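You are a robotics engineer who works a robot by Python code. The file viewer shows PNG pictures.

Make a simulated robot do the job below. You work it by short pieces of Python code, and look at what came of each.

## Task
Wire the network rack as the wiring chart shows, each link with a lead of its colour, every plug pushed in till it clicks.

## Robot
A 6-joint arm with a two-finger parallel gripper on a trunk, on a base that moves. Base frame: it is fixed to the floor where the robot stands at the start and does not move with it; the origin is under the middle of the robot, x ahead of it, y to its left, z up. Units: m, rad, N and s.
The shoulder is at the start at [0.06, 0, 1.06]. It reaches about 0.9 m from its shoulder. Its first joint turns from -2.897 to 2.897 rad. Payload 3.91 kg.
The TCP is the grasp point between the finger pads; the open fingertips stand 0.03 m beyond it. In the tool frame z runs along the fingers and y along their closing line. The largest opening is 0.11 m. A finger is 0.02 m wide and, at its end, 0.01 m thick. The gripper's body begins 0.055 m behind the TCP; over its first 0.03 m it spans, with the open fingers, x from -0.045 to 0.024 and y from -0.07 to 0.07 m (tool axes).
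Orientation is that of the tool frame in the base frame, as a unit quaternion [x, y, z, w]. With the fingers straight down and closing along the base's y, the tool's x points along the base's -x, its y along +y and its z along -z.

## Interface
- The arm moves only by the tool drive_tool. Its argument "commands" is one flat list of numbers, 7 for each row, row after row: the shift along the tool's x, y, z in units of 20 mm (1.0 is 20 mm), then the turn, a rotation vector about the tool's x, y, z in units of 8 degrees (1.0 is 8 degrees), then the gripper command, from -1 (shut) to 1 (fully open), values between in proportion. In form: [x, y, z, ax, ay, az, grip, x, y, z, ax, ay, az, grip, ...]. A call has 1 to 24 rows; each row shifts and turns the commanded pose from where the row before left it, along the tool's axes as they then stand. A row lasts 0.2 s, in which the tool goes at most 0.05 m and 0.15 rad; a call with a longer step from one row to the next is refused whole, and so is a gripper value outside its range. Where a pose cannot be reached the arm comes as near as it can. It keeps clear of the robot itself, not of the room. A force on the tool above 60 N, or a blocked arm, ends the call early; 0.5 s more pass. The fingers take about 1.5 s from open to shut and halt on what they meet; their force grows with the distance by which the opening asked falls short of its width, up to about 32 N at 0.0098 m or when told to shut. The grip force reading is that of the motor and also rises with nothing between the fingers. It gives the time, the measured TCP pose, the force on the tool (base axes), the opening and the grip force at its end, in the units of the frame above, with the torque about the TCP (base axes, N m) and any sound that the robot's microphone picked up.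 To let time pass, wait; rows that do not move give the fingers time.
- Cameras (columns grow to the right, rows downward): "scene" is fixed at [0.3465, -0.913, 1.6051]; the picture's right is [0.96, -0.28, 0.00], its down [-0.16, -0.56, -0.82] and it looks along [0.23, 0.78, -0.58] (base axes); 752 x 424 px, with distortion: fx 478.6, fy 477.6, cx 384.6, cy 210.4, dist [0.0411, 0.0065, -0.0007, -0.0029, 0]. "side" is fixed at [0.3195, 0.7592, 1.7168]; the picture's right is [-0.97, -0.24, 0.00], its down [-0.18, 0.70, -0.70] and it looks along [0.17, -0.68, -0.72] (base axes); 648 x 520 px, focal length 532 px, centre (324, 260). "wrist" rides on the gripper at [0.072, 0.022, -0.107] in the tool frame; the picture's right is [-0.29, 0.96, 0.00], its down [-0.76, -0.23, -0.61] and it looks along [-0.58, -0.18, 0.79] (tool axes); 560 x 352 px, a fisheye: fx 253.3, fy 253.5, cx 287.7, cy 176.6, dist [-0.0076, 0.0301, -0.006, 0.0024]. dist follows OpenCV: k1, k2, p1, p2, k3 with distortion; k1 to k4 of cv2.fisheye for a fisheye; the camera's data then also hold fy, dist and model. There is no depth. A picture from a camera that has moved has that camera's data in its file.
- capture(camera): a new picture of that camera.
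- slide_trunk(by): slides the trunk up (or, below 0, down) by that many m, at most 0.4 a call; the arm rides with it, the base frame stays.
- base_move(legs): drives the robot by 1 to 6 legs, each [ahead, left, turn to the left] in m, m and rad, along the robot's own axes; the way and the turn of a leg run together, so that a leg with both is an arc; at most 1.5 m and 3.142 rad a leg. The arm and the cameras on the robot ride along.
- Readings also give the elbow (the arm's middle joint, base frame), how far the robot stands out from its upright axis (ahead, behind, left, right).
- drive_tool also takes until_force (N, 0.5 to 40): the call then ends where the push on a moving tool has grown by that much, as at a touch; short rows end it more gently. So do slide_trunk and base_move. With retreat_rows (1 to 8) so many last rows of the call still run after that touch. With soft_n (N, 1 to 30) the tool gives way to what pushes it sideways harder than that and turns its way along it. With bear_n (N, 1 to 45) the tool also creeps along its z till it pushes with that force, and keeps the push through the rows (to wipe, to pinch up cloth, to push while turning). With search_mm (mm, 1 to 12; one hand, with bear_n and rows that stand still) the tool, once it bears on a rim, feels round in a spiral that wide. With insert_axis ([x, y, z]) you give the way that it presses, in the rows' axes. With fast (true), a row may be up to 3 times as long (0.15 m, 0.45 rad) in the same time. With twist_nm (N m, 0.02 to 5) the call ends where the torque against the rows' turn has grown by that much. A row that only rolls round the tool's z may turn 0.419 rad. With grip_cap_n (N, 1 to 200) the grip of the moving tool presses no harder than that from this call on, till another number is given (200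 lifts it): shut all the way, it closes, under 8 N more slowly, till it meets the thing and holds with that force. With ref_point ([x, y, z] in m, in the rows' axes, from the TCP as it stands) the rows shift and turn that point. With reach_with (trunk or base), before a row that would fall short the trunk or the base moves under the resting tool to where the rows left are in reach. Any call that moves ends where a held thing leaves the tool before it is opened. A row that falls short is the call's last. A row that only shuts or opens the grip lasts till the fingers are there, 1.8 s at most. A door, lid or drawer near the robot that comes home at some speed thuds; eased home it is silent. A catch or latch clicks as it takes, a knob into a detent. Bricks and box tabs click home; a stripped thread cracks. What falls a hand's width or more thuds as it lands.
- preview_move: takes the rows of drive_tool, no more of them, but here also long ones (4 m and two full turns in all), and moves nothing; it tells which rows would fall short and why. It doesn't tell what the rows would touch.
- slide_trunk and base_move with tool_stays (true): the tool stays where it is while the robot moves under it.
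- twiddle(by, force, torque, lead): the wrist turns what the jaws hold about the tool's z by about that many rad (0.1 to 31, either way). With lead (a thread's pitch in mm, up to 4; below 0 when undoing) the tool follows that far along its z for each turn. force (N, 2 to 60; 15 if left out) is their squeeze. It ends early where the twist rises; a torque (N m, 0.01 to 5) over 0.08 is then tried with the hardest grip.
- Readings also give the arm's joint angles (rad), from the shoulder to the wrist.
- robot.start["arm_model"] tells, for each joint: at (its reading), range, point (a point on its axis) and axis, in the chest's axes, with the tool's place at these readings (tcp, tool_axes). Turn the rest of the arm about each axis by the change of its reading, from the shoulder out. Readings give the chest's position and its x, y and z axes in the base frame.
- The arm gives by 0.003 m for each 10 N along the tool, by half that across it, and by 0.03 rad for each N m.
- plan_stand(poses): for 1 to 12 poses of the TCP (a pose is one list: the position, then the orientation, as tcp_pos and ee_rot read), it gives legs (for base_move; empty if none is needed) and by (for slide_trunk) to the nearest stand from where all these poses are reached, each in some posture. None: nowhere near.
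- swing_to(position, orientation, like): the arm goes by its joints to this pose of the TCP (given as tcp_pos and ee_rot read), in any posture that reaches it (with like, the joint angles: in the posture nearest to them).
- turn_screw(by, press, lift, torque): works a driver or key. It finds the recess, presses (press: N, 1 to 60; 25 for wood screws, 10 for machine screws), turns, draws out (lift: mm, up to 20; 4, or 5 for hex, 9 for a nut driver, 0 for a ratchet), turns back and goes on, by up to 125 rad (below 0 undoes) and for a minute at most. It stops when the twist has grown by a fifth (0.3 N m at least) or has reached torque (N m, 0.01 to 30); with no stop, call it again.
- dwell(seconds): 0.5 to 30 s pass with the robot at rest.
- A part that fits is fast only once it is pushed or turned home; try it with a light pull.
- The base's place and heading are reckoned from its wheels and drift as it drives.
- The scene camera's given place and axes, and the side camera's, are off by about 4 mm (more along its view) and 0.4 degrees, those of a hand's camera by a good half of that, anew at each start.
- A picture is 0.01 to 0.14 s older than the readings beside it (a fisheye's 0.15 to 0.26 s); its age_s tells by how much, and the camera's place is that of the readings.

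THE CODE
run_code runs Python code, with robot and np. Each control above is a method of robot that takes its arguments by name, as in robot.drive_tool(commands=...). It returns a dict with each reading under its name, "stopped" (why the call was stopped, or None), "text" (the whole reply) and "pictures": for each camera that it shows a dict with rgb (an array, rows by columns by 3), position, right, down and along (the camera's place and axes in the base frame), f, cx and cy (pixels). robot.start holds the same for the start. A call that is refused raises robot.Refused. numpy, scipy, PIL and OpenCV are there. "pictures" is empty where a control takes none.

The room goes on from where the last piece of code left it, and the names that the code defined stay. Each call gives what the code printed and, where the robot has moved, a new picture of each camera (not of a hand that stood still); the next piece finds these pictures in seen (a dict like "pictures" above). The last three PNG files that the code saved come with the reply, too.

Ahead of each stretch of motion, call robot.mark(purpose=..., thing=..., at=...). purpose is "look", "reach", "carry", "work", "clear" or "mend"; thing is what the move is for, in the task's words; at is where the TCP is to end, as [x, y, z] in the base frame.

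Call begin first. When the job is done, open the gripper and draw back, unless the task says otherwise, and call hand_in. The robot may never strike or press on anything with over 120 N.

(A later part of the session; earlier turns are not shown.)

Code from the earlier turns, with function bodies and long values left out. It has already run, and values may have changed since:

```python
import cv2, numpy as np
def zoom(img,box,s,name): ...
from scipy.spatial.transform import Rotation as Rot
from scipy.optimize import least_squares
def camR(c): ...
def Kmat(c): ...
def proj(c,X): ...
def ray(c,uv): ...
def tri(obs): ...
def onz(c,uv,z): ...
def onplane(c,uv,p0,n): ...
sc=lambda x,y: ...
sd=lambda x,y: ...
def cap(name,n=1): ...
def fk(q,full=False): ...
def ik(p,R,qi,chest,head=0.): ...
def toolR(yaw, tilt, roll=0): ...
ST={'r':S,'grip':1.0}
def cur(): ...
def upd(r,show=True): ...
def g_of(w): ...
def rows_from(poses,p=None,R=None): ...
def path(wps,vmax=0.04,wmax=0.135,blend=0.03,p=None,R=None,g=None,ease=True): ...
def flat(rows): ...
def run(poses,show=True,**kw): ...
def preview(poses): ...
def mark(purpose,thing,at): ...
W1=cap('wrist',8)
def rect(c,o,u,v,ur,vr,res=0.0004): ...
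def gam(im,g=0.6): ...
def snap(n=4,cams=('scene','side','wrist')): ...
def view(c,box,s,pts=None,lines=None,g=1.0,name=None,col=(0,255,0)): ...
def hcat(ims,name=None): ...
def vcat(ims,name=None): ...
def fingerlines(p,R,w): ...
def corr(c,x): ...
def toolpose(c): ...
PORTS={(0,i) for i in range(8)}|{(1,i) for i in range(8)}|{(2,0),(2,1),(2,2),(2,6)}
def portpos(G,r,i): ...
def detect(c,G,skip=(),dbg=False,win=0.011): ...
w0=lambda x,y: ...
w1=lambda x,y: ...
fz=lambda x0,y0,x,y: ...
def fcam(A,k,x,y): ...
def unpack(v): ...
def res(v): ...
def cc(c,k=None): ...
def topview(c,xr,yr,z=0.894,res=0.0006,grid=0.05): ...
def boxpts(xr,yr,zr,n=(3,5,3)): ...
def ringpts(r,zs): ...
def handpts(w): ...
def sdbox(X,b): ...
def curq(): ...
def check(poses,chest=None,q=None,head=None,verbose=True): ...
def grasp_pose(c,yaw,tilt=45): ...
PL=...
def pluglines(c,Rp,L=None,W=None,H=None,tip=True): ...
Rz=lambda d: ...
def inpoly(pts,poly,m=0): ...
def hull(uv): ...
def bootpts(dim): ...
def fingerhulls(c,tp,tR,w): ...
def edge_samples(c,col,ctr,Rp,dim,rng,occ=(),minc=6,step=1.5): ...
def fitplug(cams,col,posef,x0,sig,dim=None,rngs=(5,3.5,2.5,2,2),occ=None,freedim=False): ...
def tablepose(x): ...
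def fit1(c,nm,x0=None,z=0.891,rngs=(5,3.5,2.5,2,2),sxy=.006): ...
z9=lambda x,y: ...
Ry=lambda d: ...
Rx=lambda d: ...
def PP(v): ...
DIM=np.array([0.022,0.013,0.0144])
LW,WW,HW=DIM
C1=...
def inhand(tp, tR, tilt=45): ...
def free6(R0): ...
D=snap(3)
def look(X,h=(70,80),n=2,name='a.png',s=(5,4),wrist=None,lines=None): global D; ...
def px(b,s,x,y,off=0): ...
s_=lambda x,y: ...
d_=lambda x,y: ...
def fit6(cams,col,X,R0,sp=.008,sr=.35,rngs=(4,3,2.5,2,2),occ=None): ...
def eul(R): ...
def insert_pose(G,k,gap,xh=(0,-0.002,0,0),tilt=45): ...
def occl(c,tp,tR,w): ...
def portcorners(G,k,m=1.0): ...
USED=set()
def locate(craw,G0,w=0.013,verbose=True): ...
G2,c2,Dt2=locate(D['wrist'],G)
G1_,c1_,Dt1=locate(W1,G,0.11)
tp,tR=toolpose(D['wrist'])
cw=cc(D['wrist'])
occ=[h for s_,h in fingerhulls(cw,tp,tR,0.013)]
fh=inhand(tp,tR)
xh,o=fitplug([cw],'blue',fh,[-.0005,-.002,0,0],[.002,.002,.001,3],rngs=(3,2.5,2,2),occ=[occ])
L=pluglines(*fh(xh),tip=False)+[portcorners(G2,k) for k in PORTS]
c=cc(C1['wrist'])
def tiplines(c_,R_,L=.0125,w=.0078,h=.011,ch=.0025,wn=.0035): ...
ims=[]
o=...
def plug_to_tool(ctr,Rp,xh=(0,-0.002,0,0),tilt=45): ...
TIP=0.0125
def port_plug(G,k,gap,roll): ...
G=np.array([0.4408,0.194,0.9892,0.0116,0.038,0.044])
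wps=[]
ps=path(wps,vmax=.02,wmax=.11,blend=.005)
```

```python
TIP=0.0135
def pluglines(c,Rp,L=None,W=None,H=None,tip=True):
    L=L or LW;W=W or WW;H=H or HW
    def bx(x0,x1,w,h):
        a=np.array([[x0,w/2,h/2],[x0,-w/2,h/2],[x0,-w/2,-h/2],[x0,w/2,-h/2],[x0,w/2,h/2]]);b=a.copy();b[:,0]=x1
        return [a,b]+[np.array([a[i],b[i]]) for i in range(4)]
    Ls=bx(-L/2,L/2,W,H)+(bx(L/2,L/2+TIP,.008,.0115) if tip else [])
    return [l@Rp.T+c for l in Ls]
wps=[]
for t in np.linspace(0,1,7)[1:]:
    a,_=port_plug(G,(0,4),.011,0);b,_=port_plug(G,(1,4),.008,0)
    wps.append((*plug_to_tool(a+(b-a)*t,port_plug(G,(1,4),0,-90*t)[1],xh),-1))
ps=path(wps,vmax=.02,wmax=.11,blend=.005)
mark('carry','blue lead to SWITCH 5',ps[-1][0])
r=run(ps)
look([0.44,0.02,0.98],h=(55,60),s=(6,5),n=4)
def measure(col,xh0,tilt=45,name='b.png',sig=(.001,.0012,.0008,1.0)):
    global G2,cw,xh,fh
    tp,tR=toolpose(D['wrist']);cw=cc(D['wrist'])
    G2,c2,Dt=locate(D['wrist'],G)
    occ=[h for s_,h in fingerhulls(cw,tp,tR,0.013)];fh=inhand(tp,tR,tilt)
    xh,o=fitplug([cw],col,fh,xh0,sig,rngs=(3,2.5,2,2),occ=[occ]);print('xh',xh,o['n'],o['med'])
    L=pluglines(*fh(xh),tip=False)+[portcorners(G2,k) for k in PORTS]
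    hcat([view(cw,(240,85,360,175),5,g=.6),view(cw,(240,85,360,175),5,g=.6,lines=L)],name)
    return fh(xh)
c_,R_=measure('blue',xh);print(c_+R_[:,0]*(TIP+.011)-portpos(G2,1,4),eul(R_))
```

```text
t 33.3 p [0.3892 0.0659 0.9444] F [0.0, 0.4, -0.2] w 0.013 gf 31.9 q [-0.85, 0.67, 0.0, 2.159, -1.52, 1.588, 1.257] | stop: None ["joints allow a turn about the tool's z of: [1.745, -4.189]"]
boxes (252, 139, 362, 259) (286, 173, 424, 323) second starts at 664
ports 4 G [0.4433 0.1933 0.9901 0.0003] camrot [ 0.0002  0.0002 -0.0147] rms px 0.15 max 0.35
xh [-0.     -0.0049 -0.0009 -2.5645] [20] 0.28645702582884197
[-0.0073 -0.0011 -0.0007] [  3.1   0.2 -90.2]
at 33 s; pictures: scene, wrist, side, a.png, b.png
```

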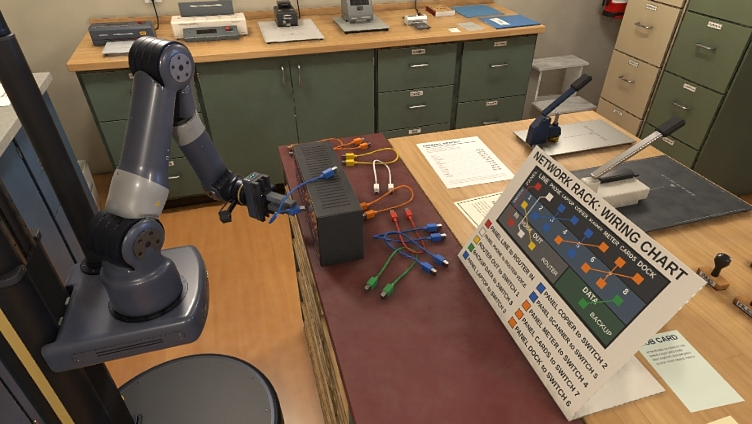

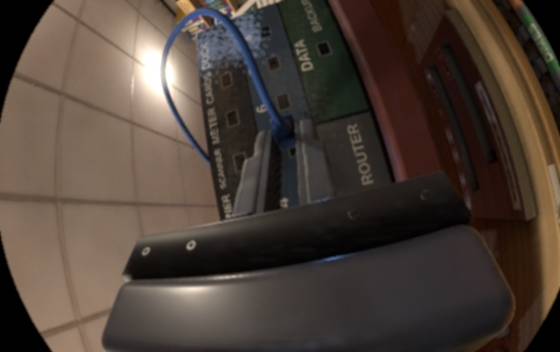

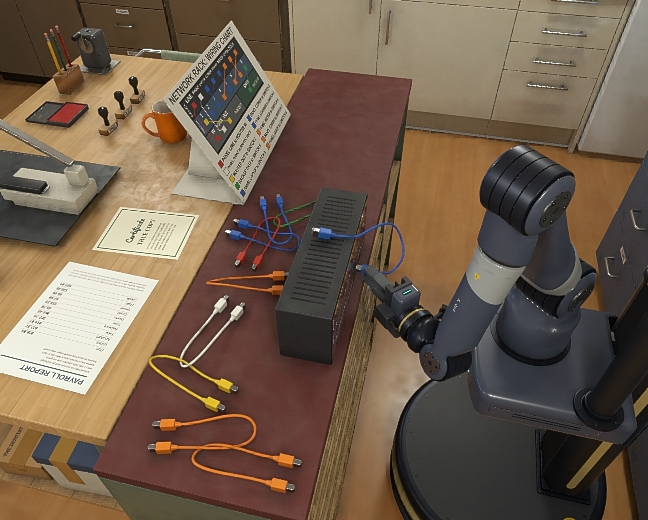

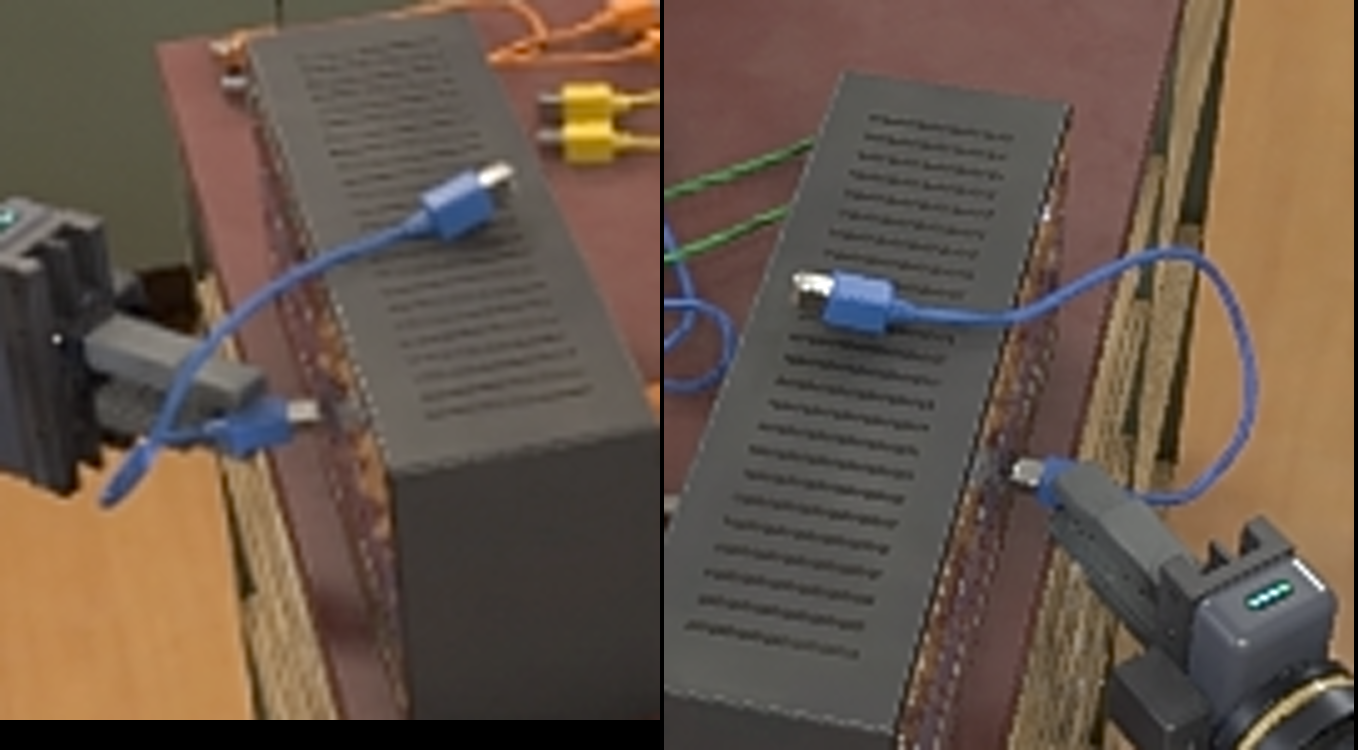

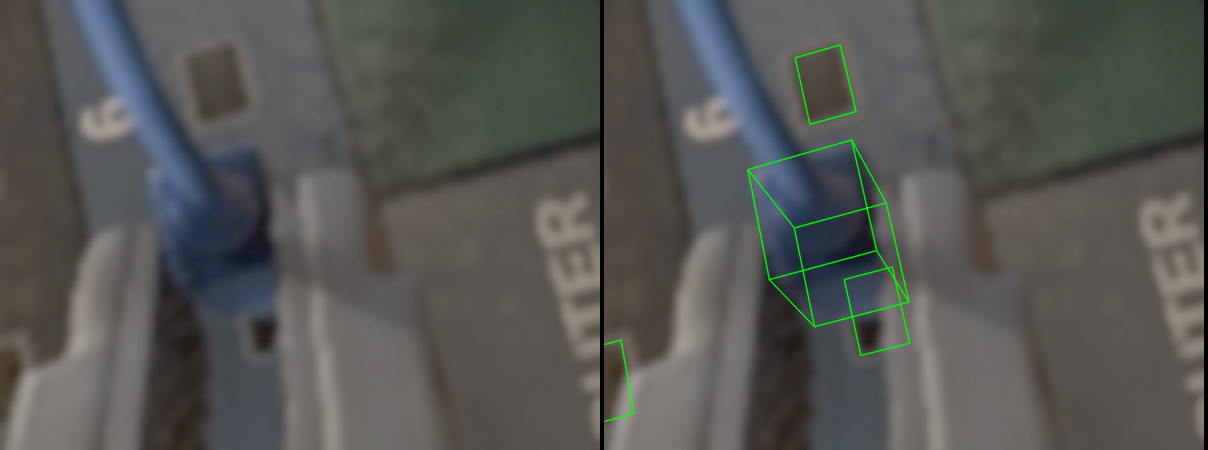

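```python
HIST=[C1,D]
D2=snap(8)
tp,tR=toolpose(D2['wrist']);fh=inhand(tp,tR)
L=pluglines(*fh([-.0004,-.0022,.0003,0]))+fingerlines(tp,tR,.013)
X=fh(xh)[0];u=proj(cc(D2['scene']),X)[0];v=proj(cc(D2['side']),X)[0]
a=hcat([view(cc(C1['wrist']),(255,100,325,165),9,g=.5),view(cc(D2['wrist']),(255,100,325,165),9,g=.7)])
b=hcat([view(cc(D2['scene']),(u[0]-18,u[1]-15,u[0]+18,u[1]+15),17,lines=L),view(cc(D2['side']),(v[0]-18,v[1]-15,v[0]+18,v[1]+15),17,lines=L)])
vcat([a,b],'a.png');
```

```text
at 33 s; pictures: a.png
```

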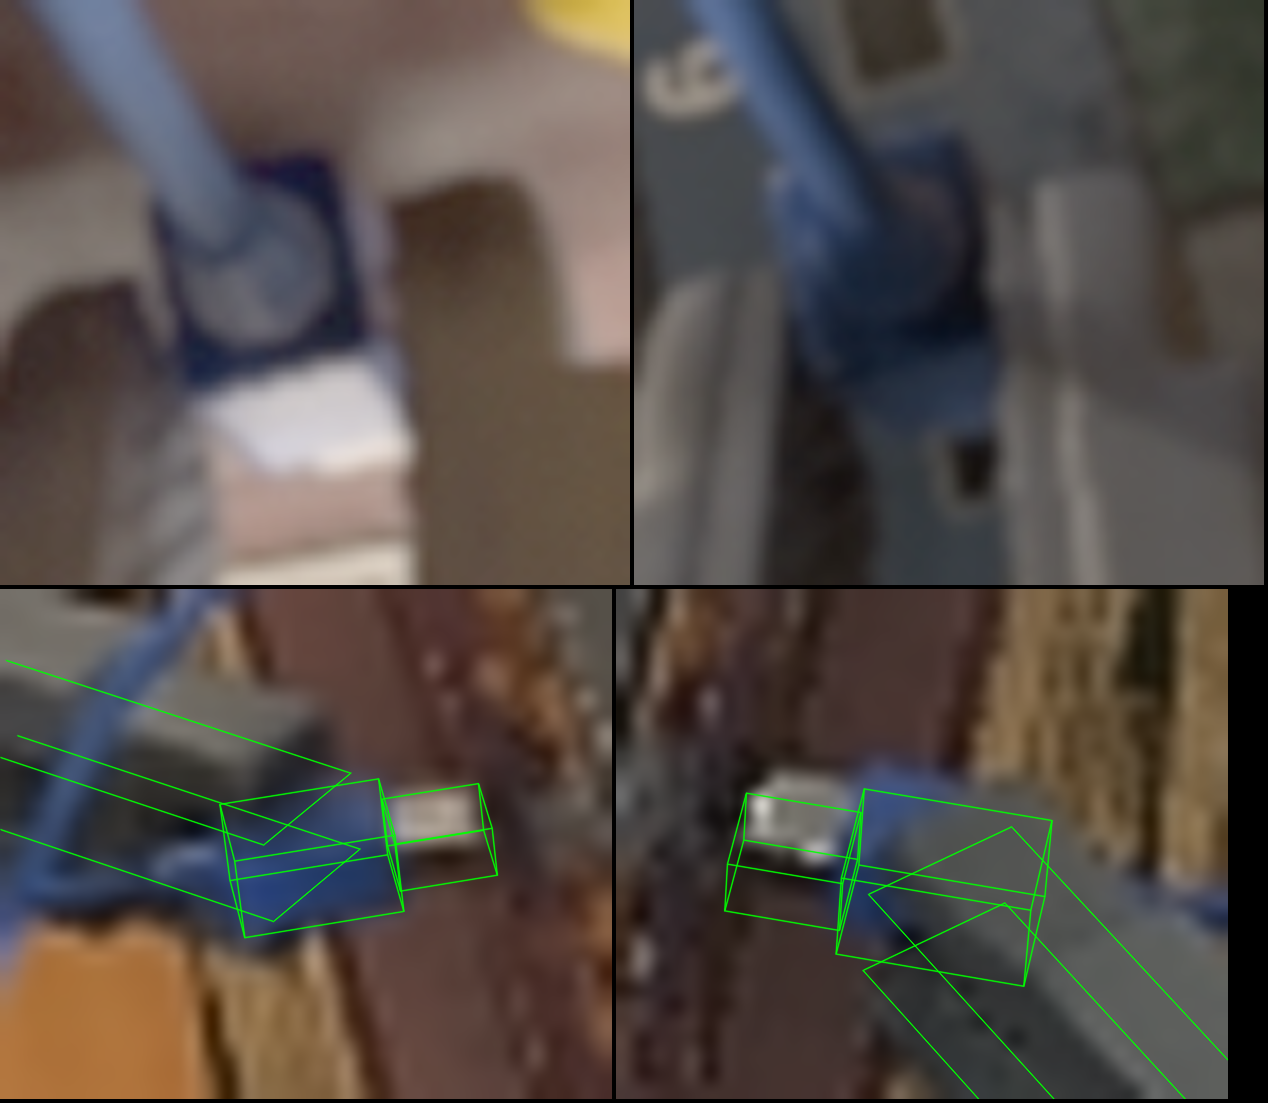

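```python
z9=lambda x,y:px((255,100),9,x,y)
for nm,Dd,obs in (('C1',C1,[((-1,-1,-1),(152,200)),((-1,1,-1),(328,152)),((-1,1,1),(372,345)),((-1,-1,1),(192,392)),((1,-1,1),(262,474))]),
                  ('D2',D2,[((-1,-1,-1),(136,178)),((-1,1,-1),(324,130)),((-1,1,1),(364,325)),((-1,-1,1),(188,375)),((1,-1,1),(250,437))])):
    c=cc(Dd['wrist']);tp,tR=toolpose(Dd['wrist']);fh=inhand(tp,tR)
    def f(x):
        c_,R_=fh(x);return np.r_[np.concatenate([(proj(c,c_+R_@(np.array(s_)*DIM/2))[0]-z9(*uv))/.5 for s_,uv in obs]),x[0]/.002]
    s=least_squares(f,[0,-.002,0,0],x_scale=[.001,.001,.001,1]);print(nm,s.x,s.fun.round(1))
    occ=[h for s_,h in fingerhulls(c,tp,tR,0.013)]
    x,o=fitplug([c],'blue',fh,s.x,[.001,.002,.001,5],rngs=(2,2,2),occ=[occ]);print(x,o['n'],o['med'])
Dt=detect(c,G,dbg=True,skip=[k for k in PORTS if k[1]<4])
im=rect(c,(0.441,0.10,1.03),(0,-1,0),(0,0,-1),(0,0.22),(0,0.16),0.00025)
L=[portcorners(G,k) for k in PORTS]
hcat([gam(im),view(c,(255,100,325,165),9,g=.7,lines=pluglines(*fh(x),tip=False))],'a.png');
```

```text
C1 [ 0.0036 -0.0038 -0.0004 -2.463 ] [-0.9 -0.   0.8 -0.9  1.  -0.1 -1.2  0.7  0.3  0.2  1.8]
[ 0.0037 -0.0039 -0.0006 -4.1797] [19] 0.12114807805213494
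D2 [ 0.0028 -0.0059 -0.0005  2.0923] [ 0.3 -0.1 -0.5 -1.   1.3  0.4 -1.7  0.6  0.7  0.   1.4]
[ 0.0033 -0.0061 -0.0013 -3.9918] [20] 0.25777922353980287
0 4 0.0011 -0.001 0.0126 0.0088 0.59 26 44 False
0 5 0.0002 -0.0016 0.0114 0.0074 0.91 21 43 True
1 5 0.0006 -0.0015 0.0124 0.0084 0.85 28 50 True
1 6 0.0011 -0.0024 0.0116 0.008 0.9 22 54 True
1 7 0.001 -0.0026 0.0134 0.0084 0.66 27 47 False
2 6 0.002 -0.0022 0.0114 0.0074 0.93 9 39 True
at 33 s; pictures: a.png
```

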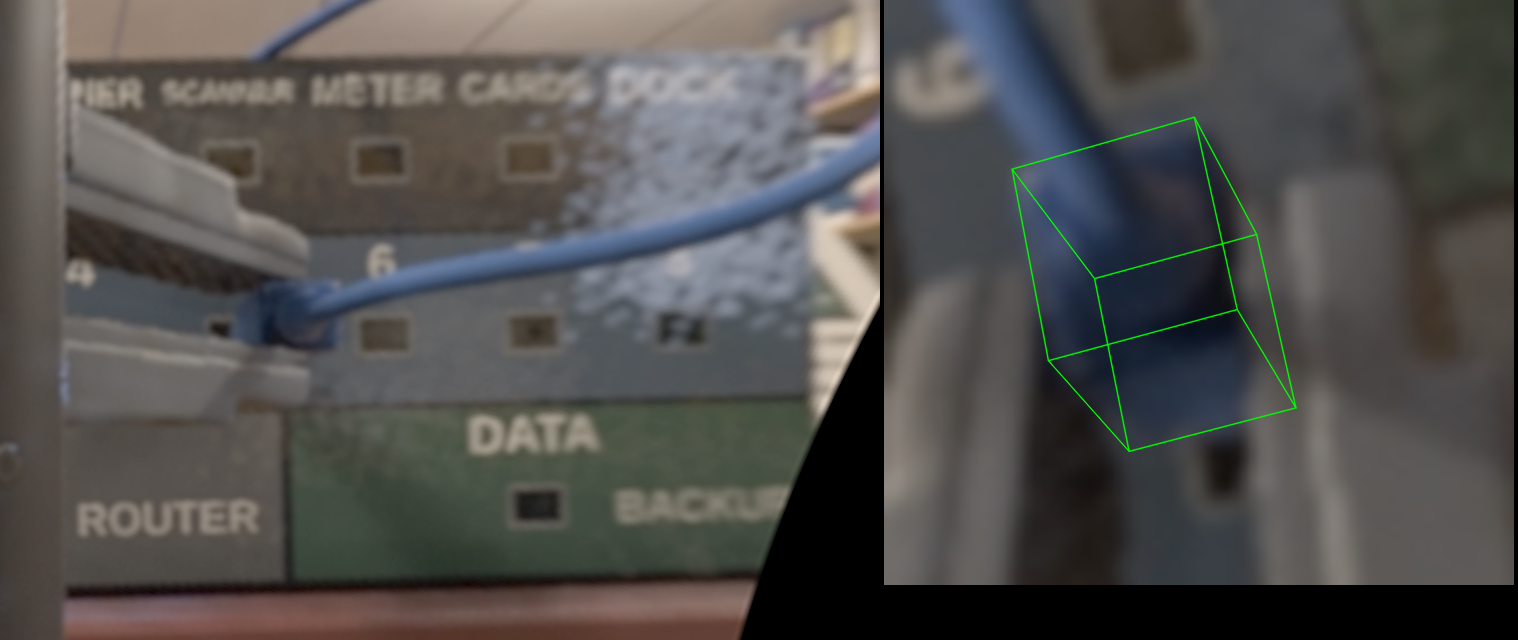

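```python
RES=0.00025;U0,V0=-0.034,-0.028;NU,NV=int(.335/RES),int(.136/RES)   # face coordinates: u to the right from port (0,0), v down
def faceX(Rk,pk,u,v): return pk+np.outer(u,-Rk[:,1])+np.outer(v,-Rk[:,2])
def facerect(c,Rk,pk,tp=None,tR=None,w=0.013):
    U,V=np.meshgrid(U0+RES*np.arange(NU),V0+RES*np.arange(NV));X=faceX(Rk,pk,U.ravel(),V.ravel())
    uv=proj(c,X).reshape(NV,NU,2).astype(np.float32)
    im=cv2.remap(c['rgb'],uv[...,0],uv[...,1],cv2.INTER_CUBIC)
    m=np.zeros(c['rgb'].shape[:2],np.uint8);cv2.circle(m,(288,177),275,1,-1);m[:3]=0;m[-3:]=0
    if tp is not None:
        for h in occl(c,tp,tR,w): cv2.fillPoly(m,[np.round(h).astype(np.int32)],0)
        m=cv2.erode(m,np.ones((4,4),np.uint8))
    return im,cv2.remap(m,uv[...,0],uv[...,1],cv2.INTER_NEAREST)>0
TM,TMm=facerect(c1_,Rz(np.degrees(G1_[3])),G1_[:3],*toolpose(W1),0.11)
PATCH=[('p',k,k[1]*.038,k[0]*.044,.0095,.0075) for k in sorted(PORTS)]+[('l',k,k[1]*.038,k[0]*.044-.0178,.006 if k[0]==1 else .013,.0068) for k in sorted(PORTS)]
PATCH+=[('t',None,u,v,hu,hv) for u,v,hu,hv in((.121,.0885,.012,.007),(.146,.0885,.012,.007),(.255,.0895,.012,.007),(.28,.0895,.011,.007),(-.0265,-.002,.0055,.016),(-.0265,.041,.0055,.016),(.1655,.063,.007,.007))]
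def gray(im): return np.log(im.astype(np.float32).mean(2)+12)
RK=[Rz(np.degrees(G[3])),G[:3].copy()]
def locate2(craw,w=0.013,prior=None,srch=0.004,verbose=True,sp=.005,sr=.012):
    c=cc(craw);tp,tR=toolpose(craw);R0,p0=prior or RK;Rk,pk=R0.copy(),p0.copy();Tg=gray(TM);x=np.zeros(6)
    ctr=faceX(R0,p0,[.133],[.044])[0]
    def pose(x):
        dR=Rot.from_rotvec(x[3:]).as_matrix();return dR@R0,ctr+dR@(p0-ctr)+x[:3]
    for it,sr_ in enumerate((srch,0.0025,0.0015)):
        im,m=facerect(c,Rk,pk,tp,tR,w);g=gray(im);ob=[];n=int(sr_/RES)
        f_=im.astype(float);sat=(f_.max(2)-f_.min(2))/(f_.max(2)+25)
        for kind,k,u,v,hu,hv in PATCH:
            if kind=='p' and k in USED: continue
            i0,i1=int((u-hu-U0)/RES),int((u+hu-U0)/RES);j0,j1=int((v-hv-V0)/RES),int((v+hv-V0)/RES)
            if i0<0 or j0<0 or i1>NU or j1>NV or not TMm[j0:j1,i0:i1].all() or m[j0:j1,i0:i1].mean()<.98: continue
            gp=np.pad(g,n,mode='edge')[j0:j1+2*n,i0:i1+2*n]
            cm=cv2.matchTemplate(gp,Tg[j0:j1,i0:i1],cv2.TM_CCOEFF_NORMED);iy,ix=np.unravel_index(cm.argmax(),cm.shape)
            if cm.max()<.78 or min(iy,ix)==0 or max(iy,ix)==2*n: continue
            sx=.5*(cm[iy,ix-1]-cm[iy,ix+1])/(cm[iy,ix-1]-2*cm[iy,ix]+cm[iy,ix+1]);sy=.5*(cm[iy-1,ix]-cm[iy+1,ix])/(cm[iy-1,ix]-2*cm[iy,ix]+cm[iy+1,ix])
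            ob.append((u,v,*proj(c,faceX(Rk,pk,[u+(ix+sx-n)*RES],[v+(iy+sy-n)*RES]))[0]))
        ob=np.array(ob)
        if len(ob)<3: print('too few patches',len(ob));return R0,p0
        def f(x):
            R_,p_=pose(x);return np.r_[((proj(c,faceX(R_,p_,ob[:,0],ob[:,1]))-ob[:,2:])/.2).ravel(),x[:3]/sp,x[3:]/sr]
        s=least_squares(f,x,loss='soft_l1',x_scale=.001);x=s.x;Rk,pk=pose(x)
    if verbose: print('patches',len(ob),'shift',x[:3],'rot',x[3:],'med px',round(np.median(abs(s.fun[:-6]))*.2,2))
    return Rk,pk
def portX(K,k): return faceX(K[0],K[1],[k[1]*.038],[k[0]*.044])[0]
K=locate2(D2['wrist']);print(portX(K,(1,4)))
tp,tR=toolpose(D2['wrist']);fh=inhand(tp,tR);c=cc(D2['wrist'])
obs=[((-1,-1,-1),(136,178)),((-1,1,-1),(324,130)),((-1,1,1),(364,325)),((-1,-1,1),(188,375)),((1,-1,1),(250,437))]
def f(x):
    c_,R_=fh(x);return np.r_[np.concatenate([(proj(c,c_+R_@(np.array(s_)*DIM/2))[0]-z9(*uv))/.5 for s_,uv in obs]),x[0]/.0005,x[3]/2]
xh=least_squares(f,[0,-.002,0,0],x_scale=[.001,.001,.001,1]).x;print(xh)
c_,R_=fh(xh);print(K[0].T@(c_+R_[:,0]*(TIP+.011)-portX(K,(1,4))),eul(K[0].T@R_))
vcat([gam(TM*TMm[...,None])],'a.png');
```

```text
patches 10 shift [-0.0004 -0.0007 -0.0004] rot [-0.0249 -0.0077 -0.001 ] med px 0.12
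[0.4421 0.0413 0.9453]
[ 0.0004 -0.005  -0.0001  1.9252]
[-0.0057 -0.0031 -0.0006] [ -1.9   0.6 -88.8]
at 33 s; pictures: a.png
```

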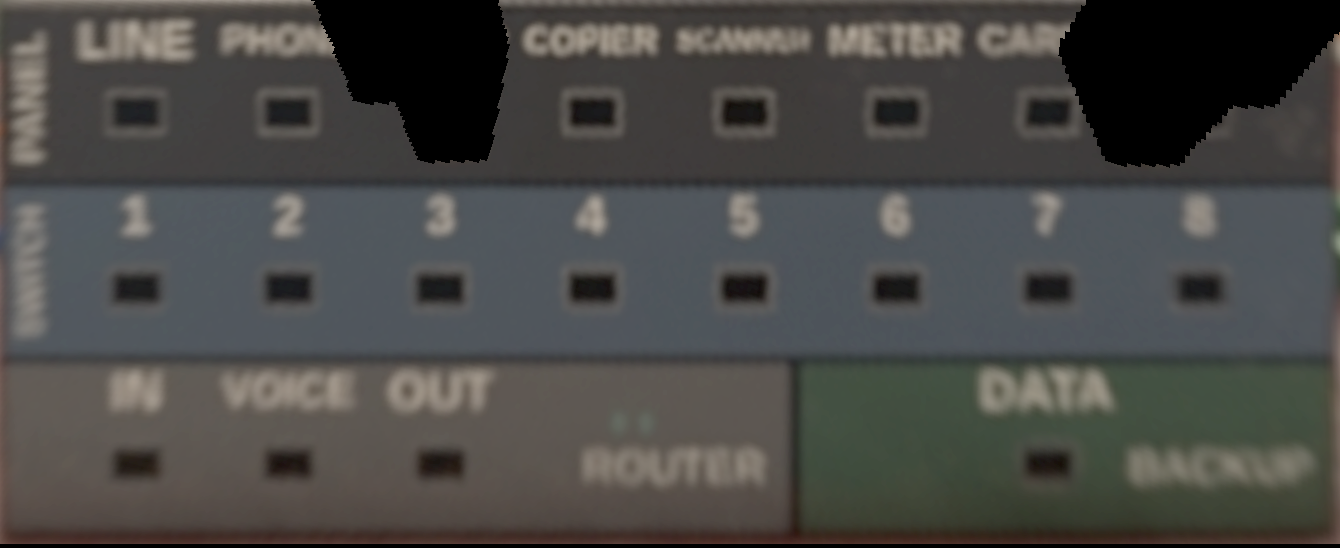

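```python
def rel(poses,p,R,show=True,**kw):
    rows=rows_from(poses,p,R);r=upd(robot.drive_tool(commands=flat(rows),**kw),show);ST['grip']=rows[-1][6];return r
def tgt_tool(K,k,gap,roll,xh,tilt=45):
    Rp=K[0]@Rx(roll);return plug_to_tool(portX(K,k)-Rp[:,0]*(gap+TIP+DIM[0]/2),Rp,xh,tilt)
xh=np.array([0.0003,-0.0048,-0.0001,1.0])
ps=[(*tgt_tool(K,(1,4),g_,-90,xh),-1) for g_ in (0.005,0.004,0.001,-0.002,-0.005,-0.008,-0.011,-0.0135)]
mark('work','blue plug into SWITCH 5',ps[-1][0])
print(ps[-1][0],tp)
r=rel(ps,tp,tR,until_force=8);print(r['wrist_torque'])
look([0.43,0.04,0.95],h=(22,18),s=(15,12),n=3)
```

```text
[0.4089 0.0666 0.9443] [0.3901 0.0648 0.9446]
t 34.8 p [0.3941 0.0673 0.9433] F [-0.8, -0.1, -0.3] w 0.013 gf 32.1 q [-0.843, 0.689, 0.0, 2.159, -1.55, 1.599, 1.274] | stop: stopped in row 5: the force on the tool changed by as much as was asked; the commanded pose now lies on the row's line, as far along as the tool got ["joints allow a turn about the tool's z of: [1.745, -4.189]", "stopped in row 5: the force on the tool changed by as much as was asked; the commanded pose now lies on the row's line, as far along as the tool got"]
[0.01, 0.01, -0.01]
boxes (280, 188, 324, 224) (330, 244, 385, 289) second starts at 664
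at 35 s; pictures: scene, wrist, side, a.png
```

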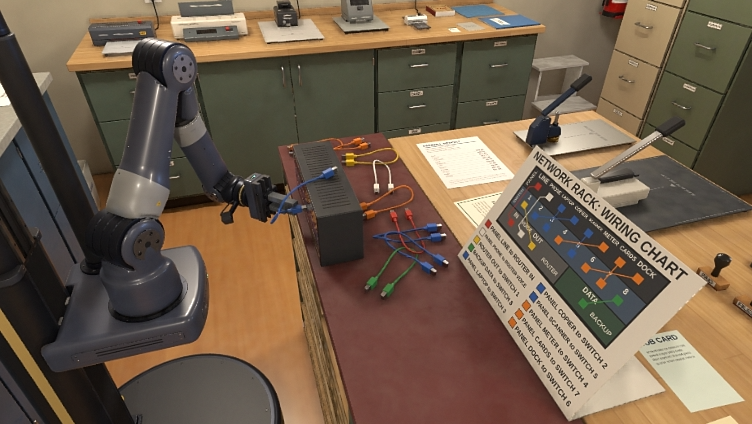

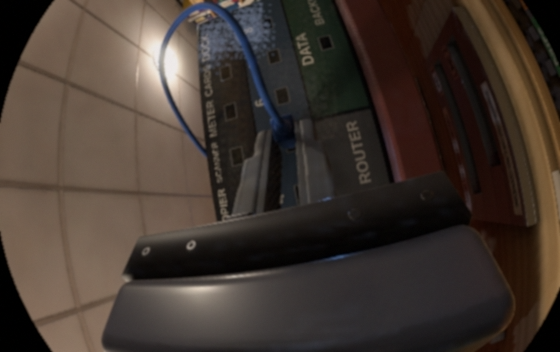

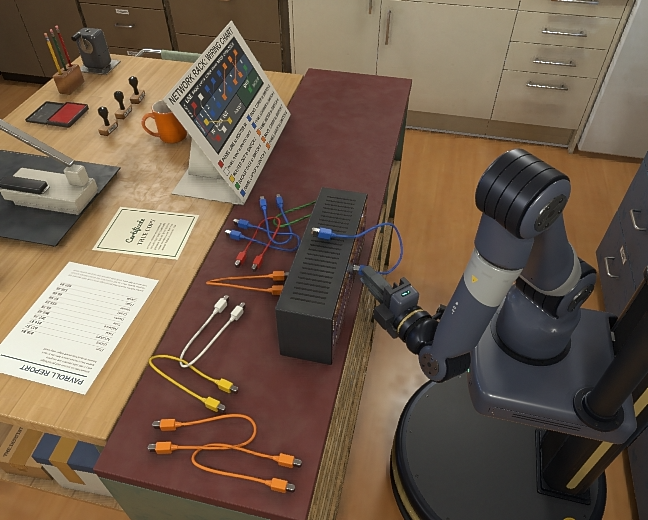

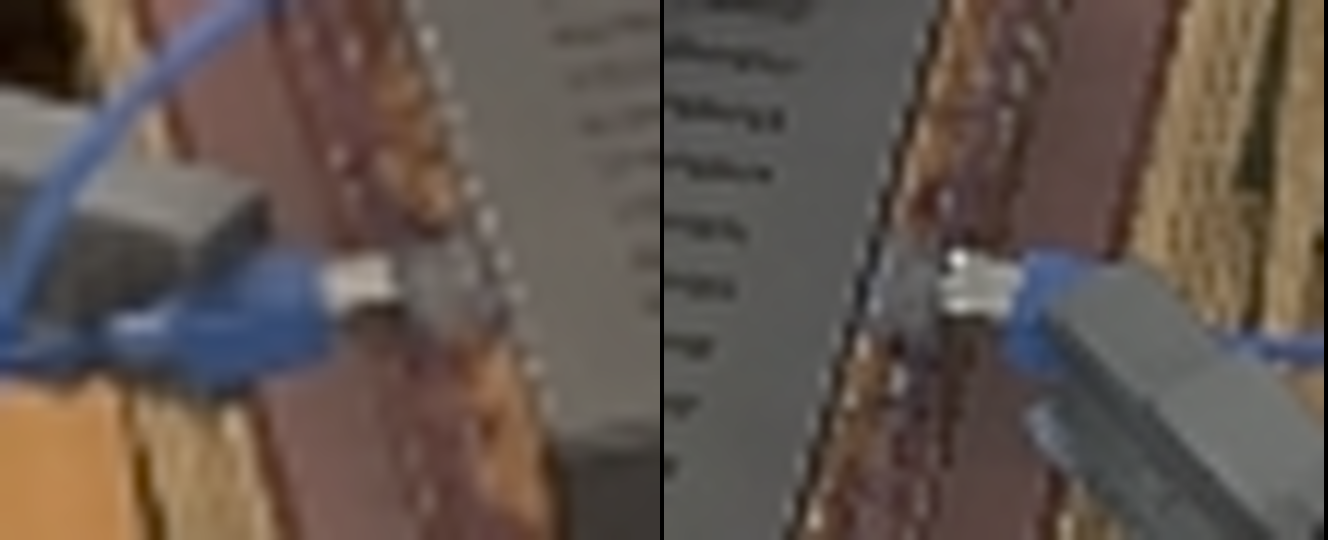

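```python
D['wrist']={**D['wrist'],**cap('wrist',6)}
K2=locate2(D['wrist']);tp,tR=toolpose(D['wrist']);fh=inhand(tp,tR);c=cc(D['wrist'])
c_,R_=fh(xh);print(K2[0].T@(c_+R_[:,0]*(TIP+.011)-portX(K2,(1,4))),eul(K2[0].T@R_),tp)
def portl(K,k): return faceX(K[0],K[1],k[1]*.038+np.array([1,1,-1,-1,1])*.006,k[0]*.044+np.array([1,-1,-1,1,1])*.004)
L=pluglines(c_,R_)+[portl(K2,k) for k in PORTS]
hcat([view(c,(255,100,325,170),9,g=.5),view(c,(255,100,325,170),9,g=.5,lines=L)],'a.png');
```

```text
patches 10 shift [-0.0001 -0.0005 -0.0016] rot [0.0019 0.0026 0.0017] med px 0.07
[-0.0011  0.     -0.0014] [ -0.1  -0.7 -91.1] [0.3946 0.0666 0.9412]
at 35 s; pictures: a.png
```

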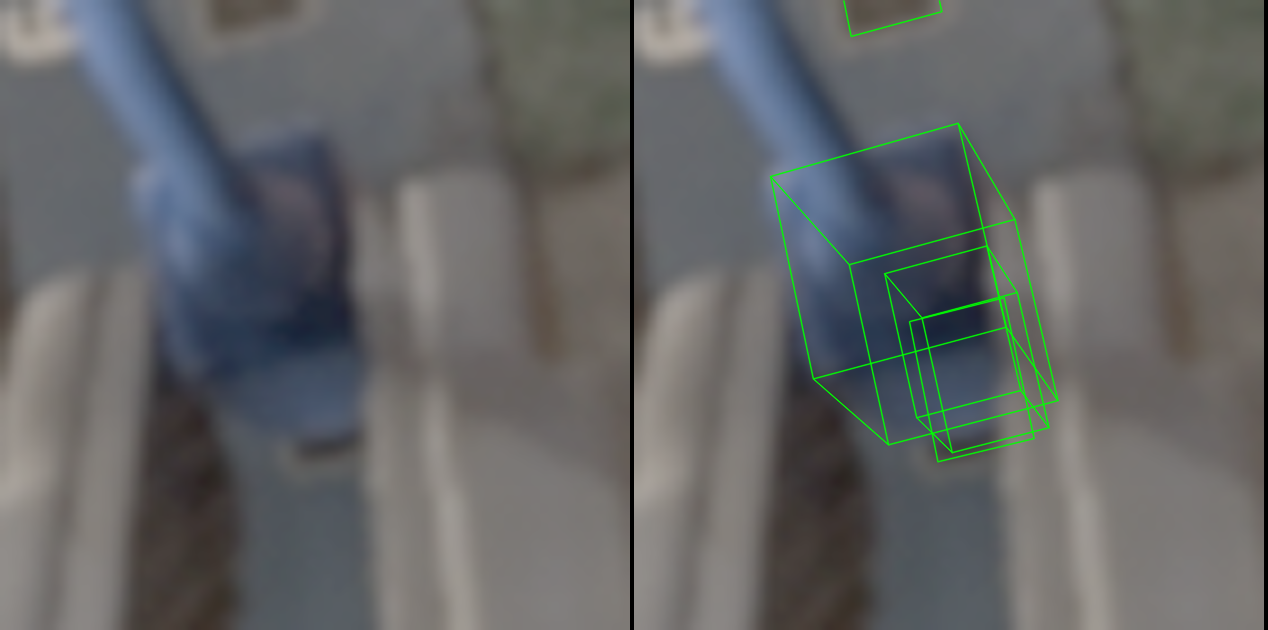

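```python
K=K2
ps=[(*tgt_tool(K,(1,4),0.0015,-90,xh),-1)]
r=rel(ps,tp,tR)
ax=ps[0][1].T@K[0][:,0];print(ax)
r=upd(robot.drive_tool(commands=[0,0,0,0,0,0,-1]*4,bear_n=15,search_mm=3,insert_axis=[float(v) for v in ax]));print(r['wrist_torque'])
look([0.43,0.04,0.95],h=(22,18),s=(15,12),n=3)
```

```text
t 35.3 p [0.3947 0.0659 0.9471] F [-1.6, 1.1, -0.3] w 0.013 gf 31.7 q [-0.843, 0.661, 0.0, 2.159, -1.545, 1.58, 1.246] | stop: None ["joints allow a turn about the tool's z of: [1.745, -4.189]"]
[-0.6947 -0.      0.7193]
t 39.5 p [0.4068 0.0703 0.9464] F [-3.8, 1.6, 0.6] w 0.013 gf 31.8 q [-0.815, 0.681, 0.0, 2.098, -1.529, 1.585, 1.213] | stop: stopped in row 4: it sank and bears again, or is held from two sides; the commanded pose is now the measured one ['mean force: [-6.07, 2.11, -0.9]', "joints allow a turn about the tool's z of: [1.745, -4.189]", 'the tool went since the first touch: [0.0101, 0.0019, -0.0003]', 'heard: snap', 'stopped in row 4: it sank and bears again, or is held from two sides; the commanded pose is now the measured one']
[-0.01, -0.03, 0.01]
boxes (280, 188, 324, 224) (330, 244, 385, 289) second starts at 664
at 39 s; pictures: scene, wrist, side, a.png
```

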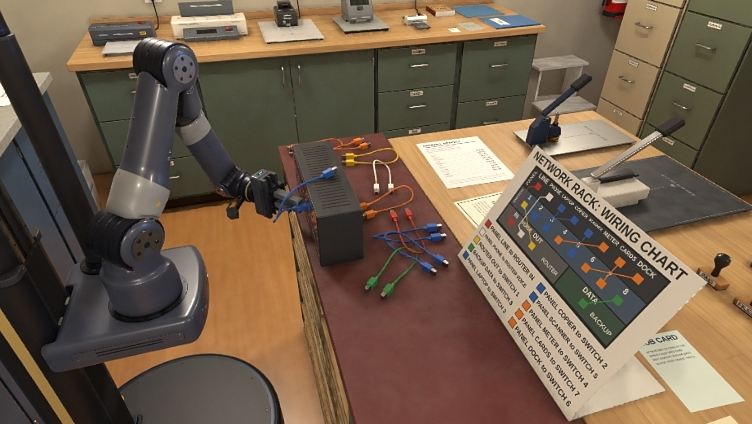

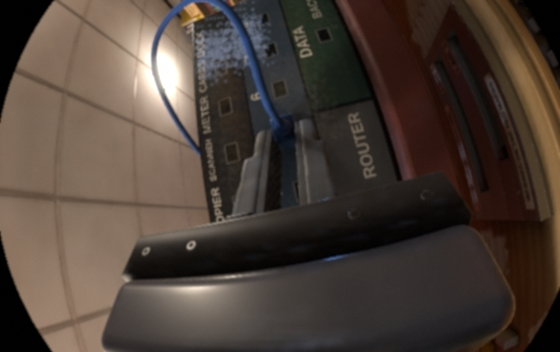

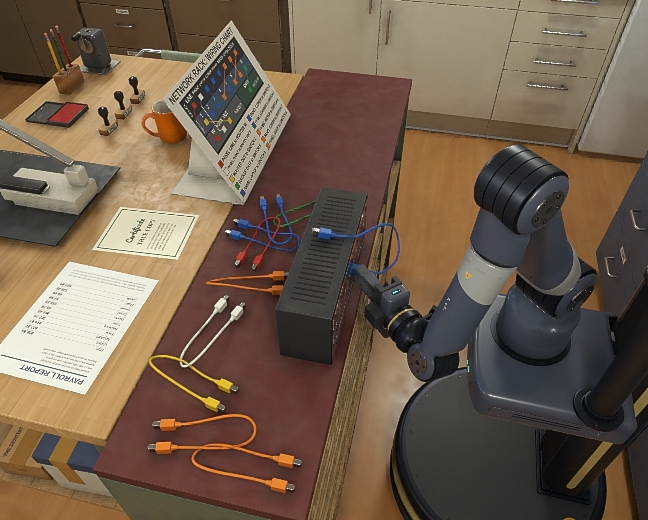

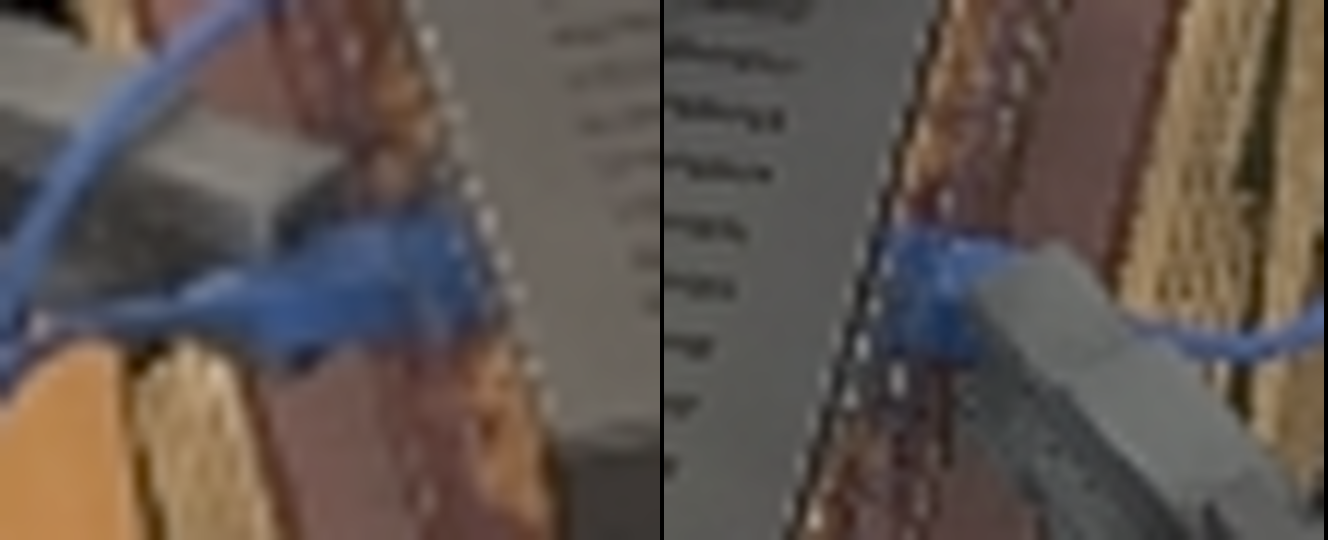

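```python
K2=locate2(D['wrist']);tp,tR=toolpose(D['wrist']);fh=inhand(tp,tR);c=cc(D['wrist'])
print('true plug centre in hand frame',(tR@toolR(0,45).T).T@(portX(K2,(1,4))-K2[0][:,0]*.011-tp-.03*tR[:,2]),eul(K2[0].T@tR@toolR(0,45).T))
hcat([view(c,(255,100,325,170),7,g=.5),view(c,(255,100,325,170),7,g=.5,lines=pluglines(portX(K2,(1,4))-K2[0][:,0]*.011,K2[0]@Rx(-90),tip=False))],'a.png');
mark('work','blue plug in SWITCH 5, light pull',cur()[0]-[.002,0,0])
d=-ax*0.0018/0.02
r=upd(robot.drive_tool(commands=[*map(float,d),0,0,0,-1]+[0,0,0,0,0,0,-1]*2))
```

```text
patches 10 shift [-0.     -0.001   0.0005] rot [-0.0008 -0.0046  0.0017] med px 0.1
true plug centre in hand frame [ 0.0027  0.0002 -0.0064] [ -1.5   0.2 -89.7]
t 40.1 p [0.4068 0.0703 0.9464] F [-0.9, -0.3, 1.6] w 0.013 gf 32.1 q [-0.815, 0.681, 0.0, 2.098, -1.531, 1.587, 1.213] | stop: None ['mean force: [0.01, -0.49, 0.81]', "joints allow a turn about the tool's z of: [1.745, -4.189]"]
at 40 s; pictures: scene, wrist, side, a.png
```

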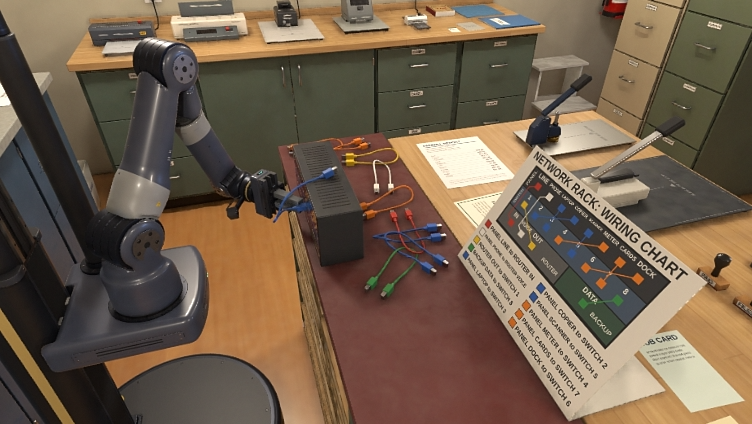

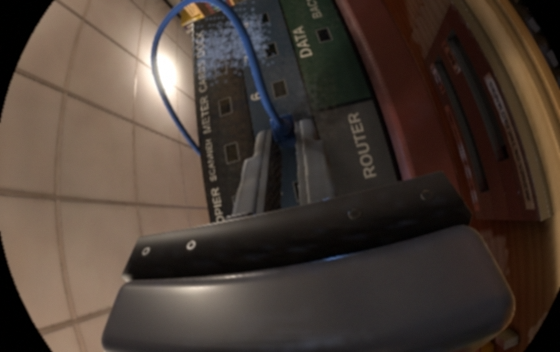

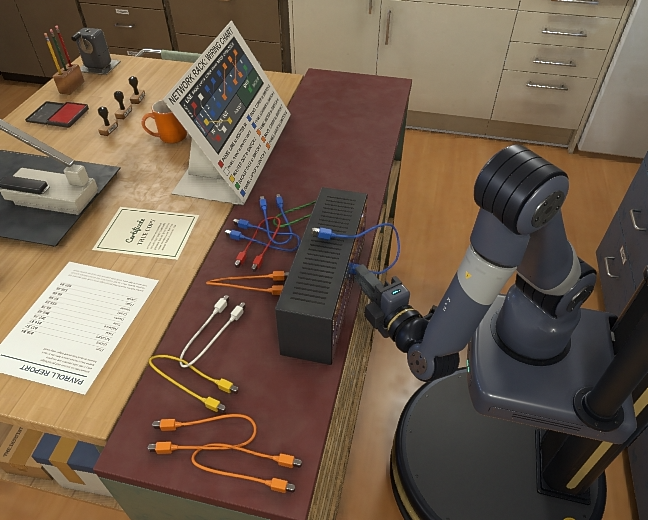

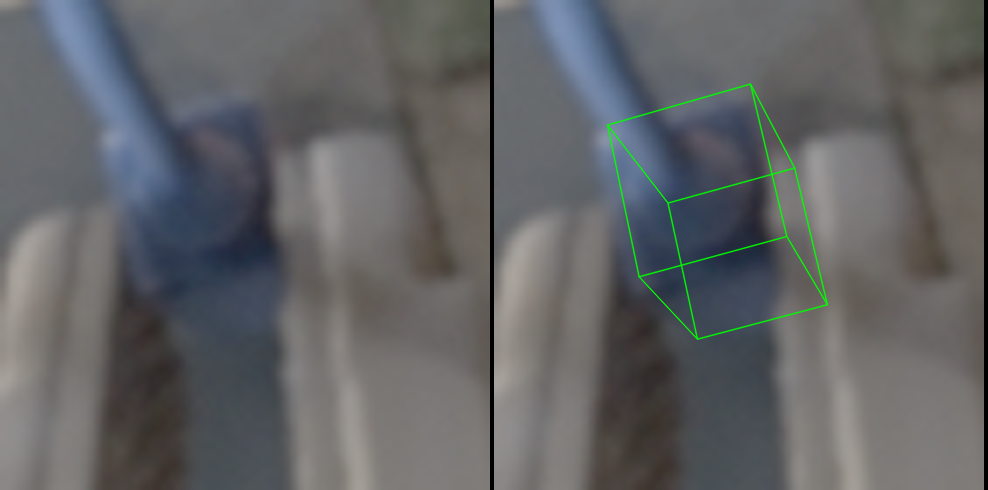

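```python
DIM=np.array([0.0225,0.0133,0.0147]);LW,WW,HW=DIM
d=-ax*0.0015/0.02
r=upd(robot.drive_tool(commands=[*map(float,d),0,0,0,-1]+[0,0,0,0,0,0,-1]*2))
D=snap(4,('scene','side'));cs,cd=cc(D['scene']),cc(D['side'])
X,e=tri([(cs,px((252,139),6,458,205)),(cd,px((286,173),5,860,303,664))]);print(X,e)
ims=[]
for r0 in(0,-45,-90):
    c_,R_,o=fit6([cs,cd],'blue',X,Rz(15)@Rx(r0));print(c_,eul(R_),o['med'],o['n'])
u=proj(cs,X)[0];v=proj(cd,X)[0]
hcat([view(cs,(u[0]-18,u[1]-15,u[0]+18,u[1]+15),17),view(cd,(v[0]-18,v[1]-15,v[0]+18,v[1]+15),17)],'a.png');
```

```text
t 40.8 p [0.4066 0.0701 0.9464] F [5.0, -1.1, 1.9] w 0.013 gf 32.1 q [-0.817, 0.681, 0.0, 2.103, -1.534, 1.585, 1.218] | stop: None ['mean force: [5.22, -0.28, 1.35]', "joints allow a turn about the tool's z of: [1.745, -4.189]"]
[0.496  0.0441 1.0296] [0.1838 0.2288]
[0.496  0.0439 1.0297] [ 12.3 -14.3  -3.8] 0.029811416196507658 [18, 22]
[0.496  0.0439 1.0297] [ 12.7 -14.4  -6.3] 0.028598743635611615 [15, 22]
[0.496  0.0439 1.0297] [ 11.2 -13.9 -90.6] 0.03554606709987137 [18, 22]
at 41 s; pictures: scene, wrist, side, a.png
```

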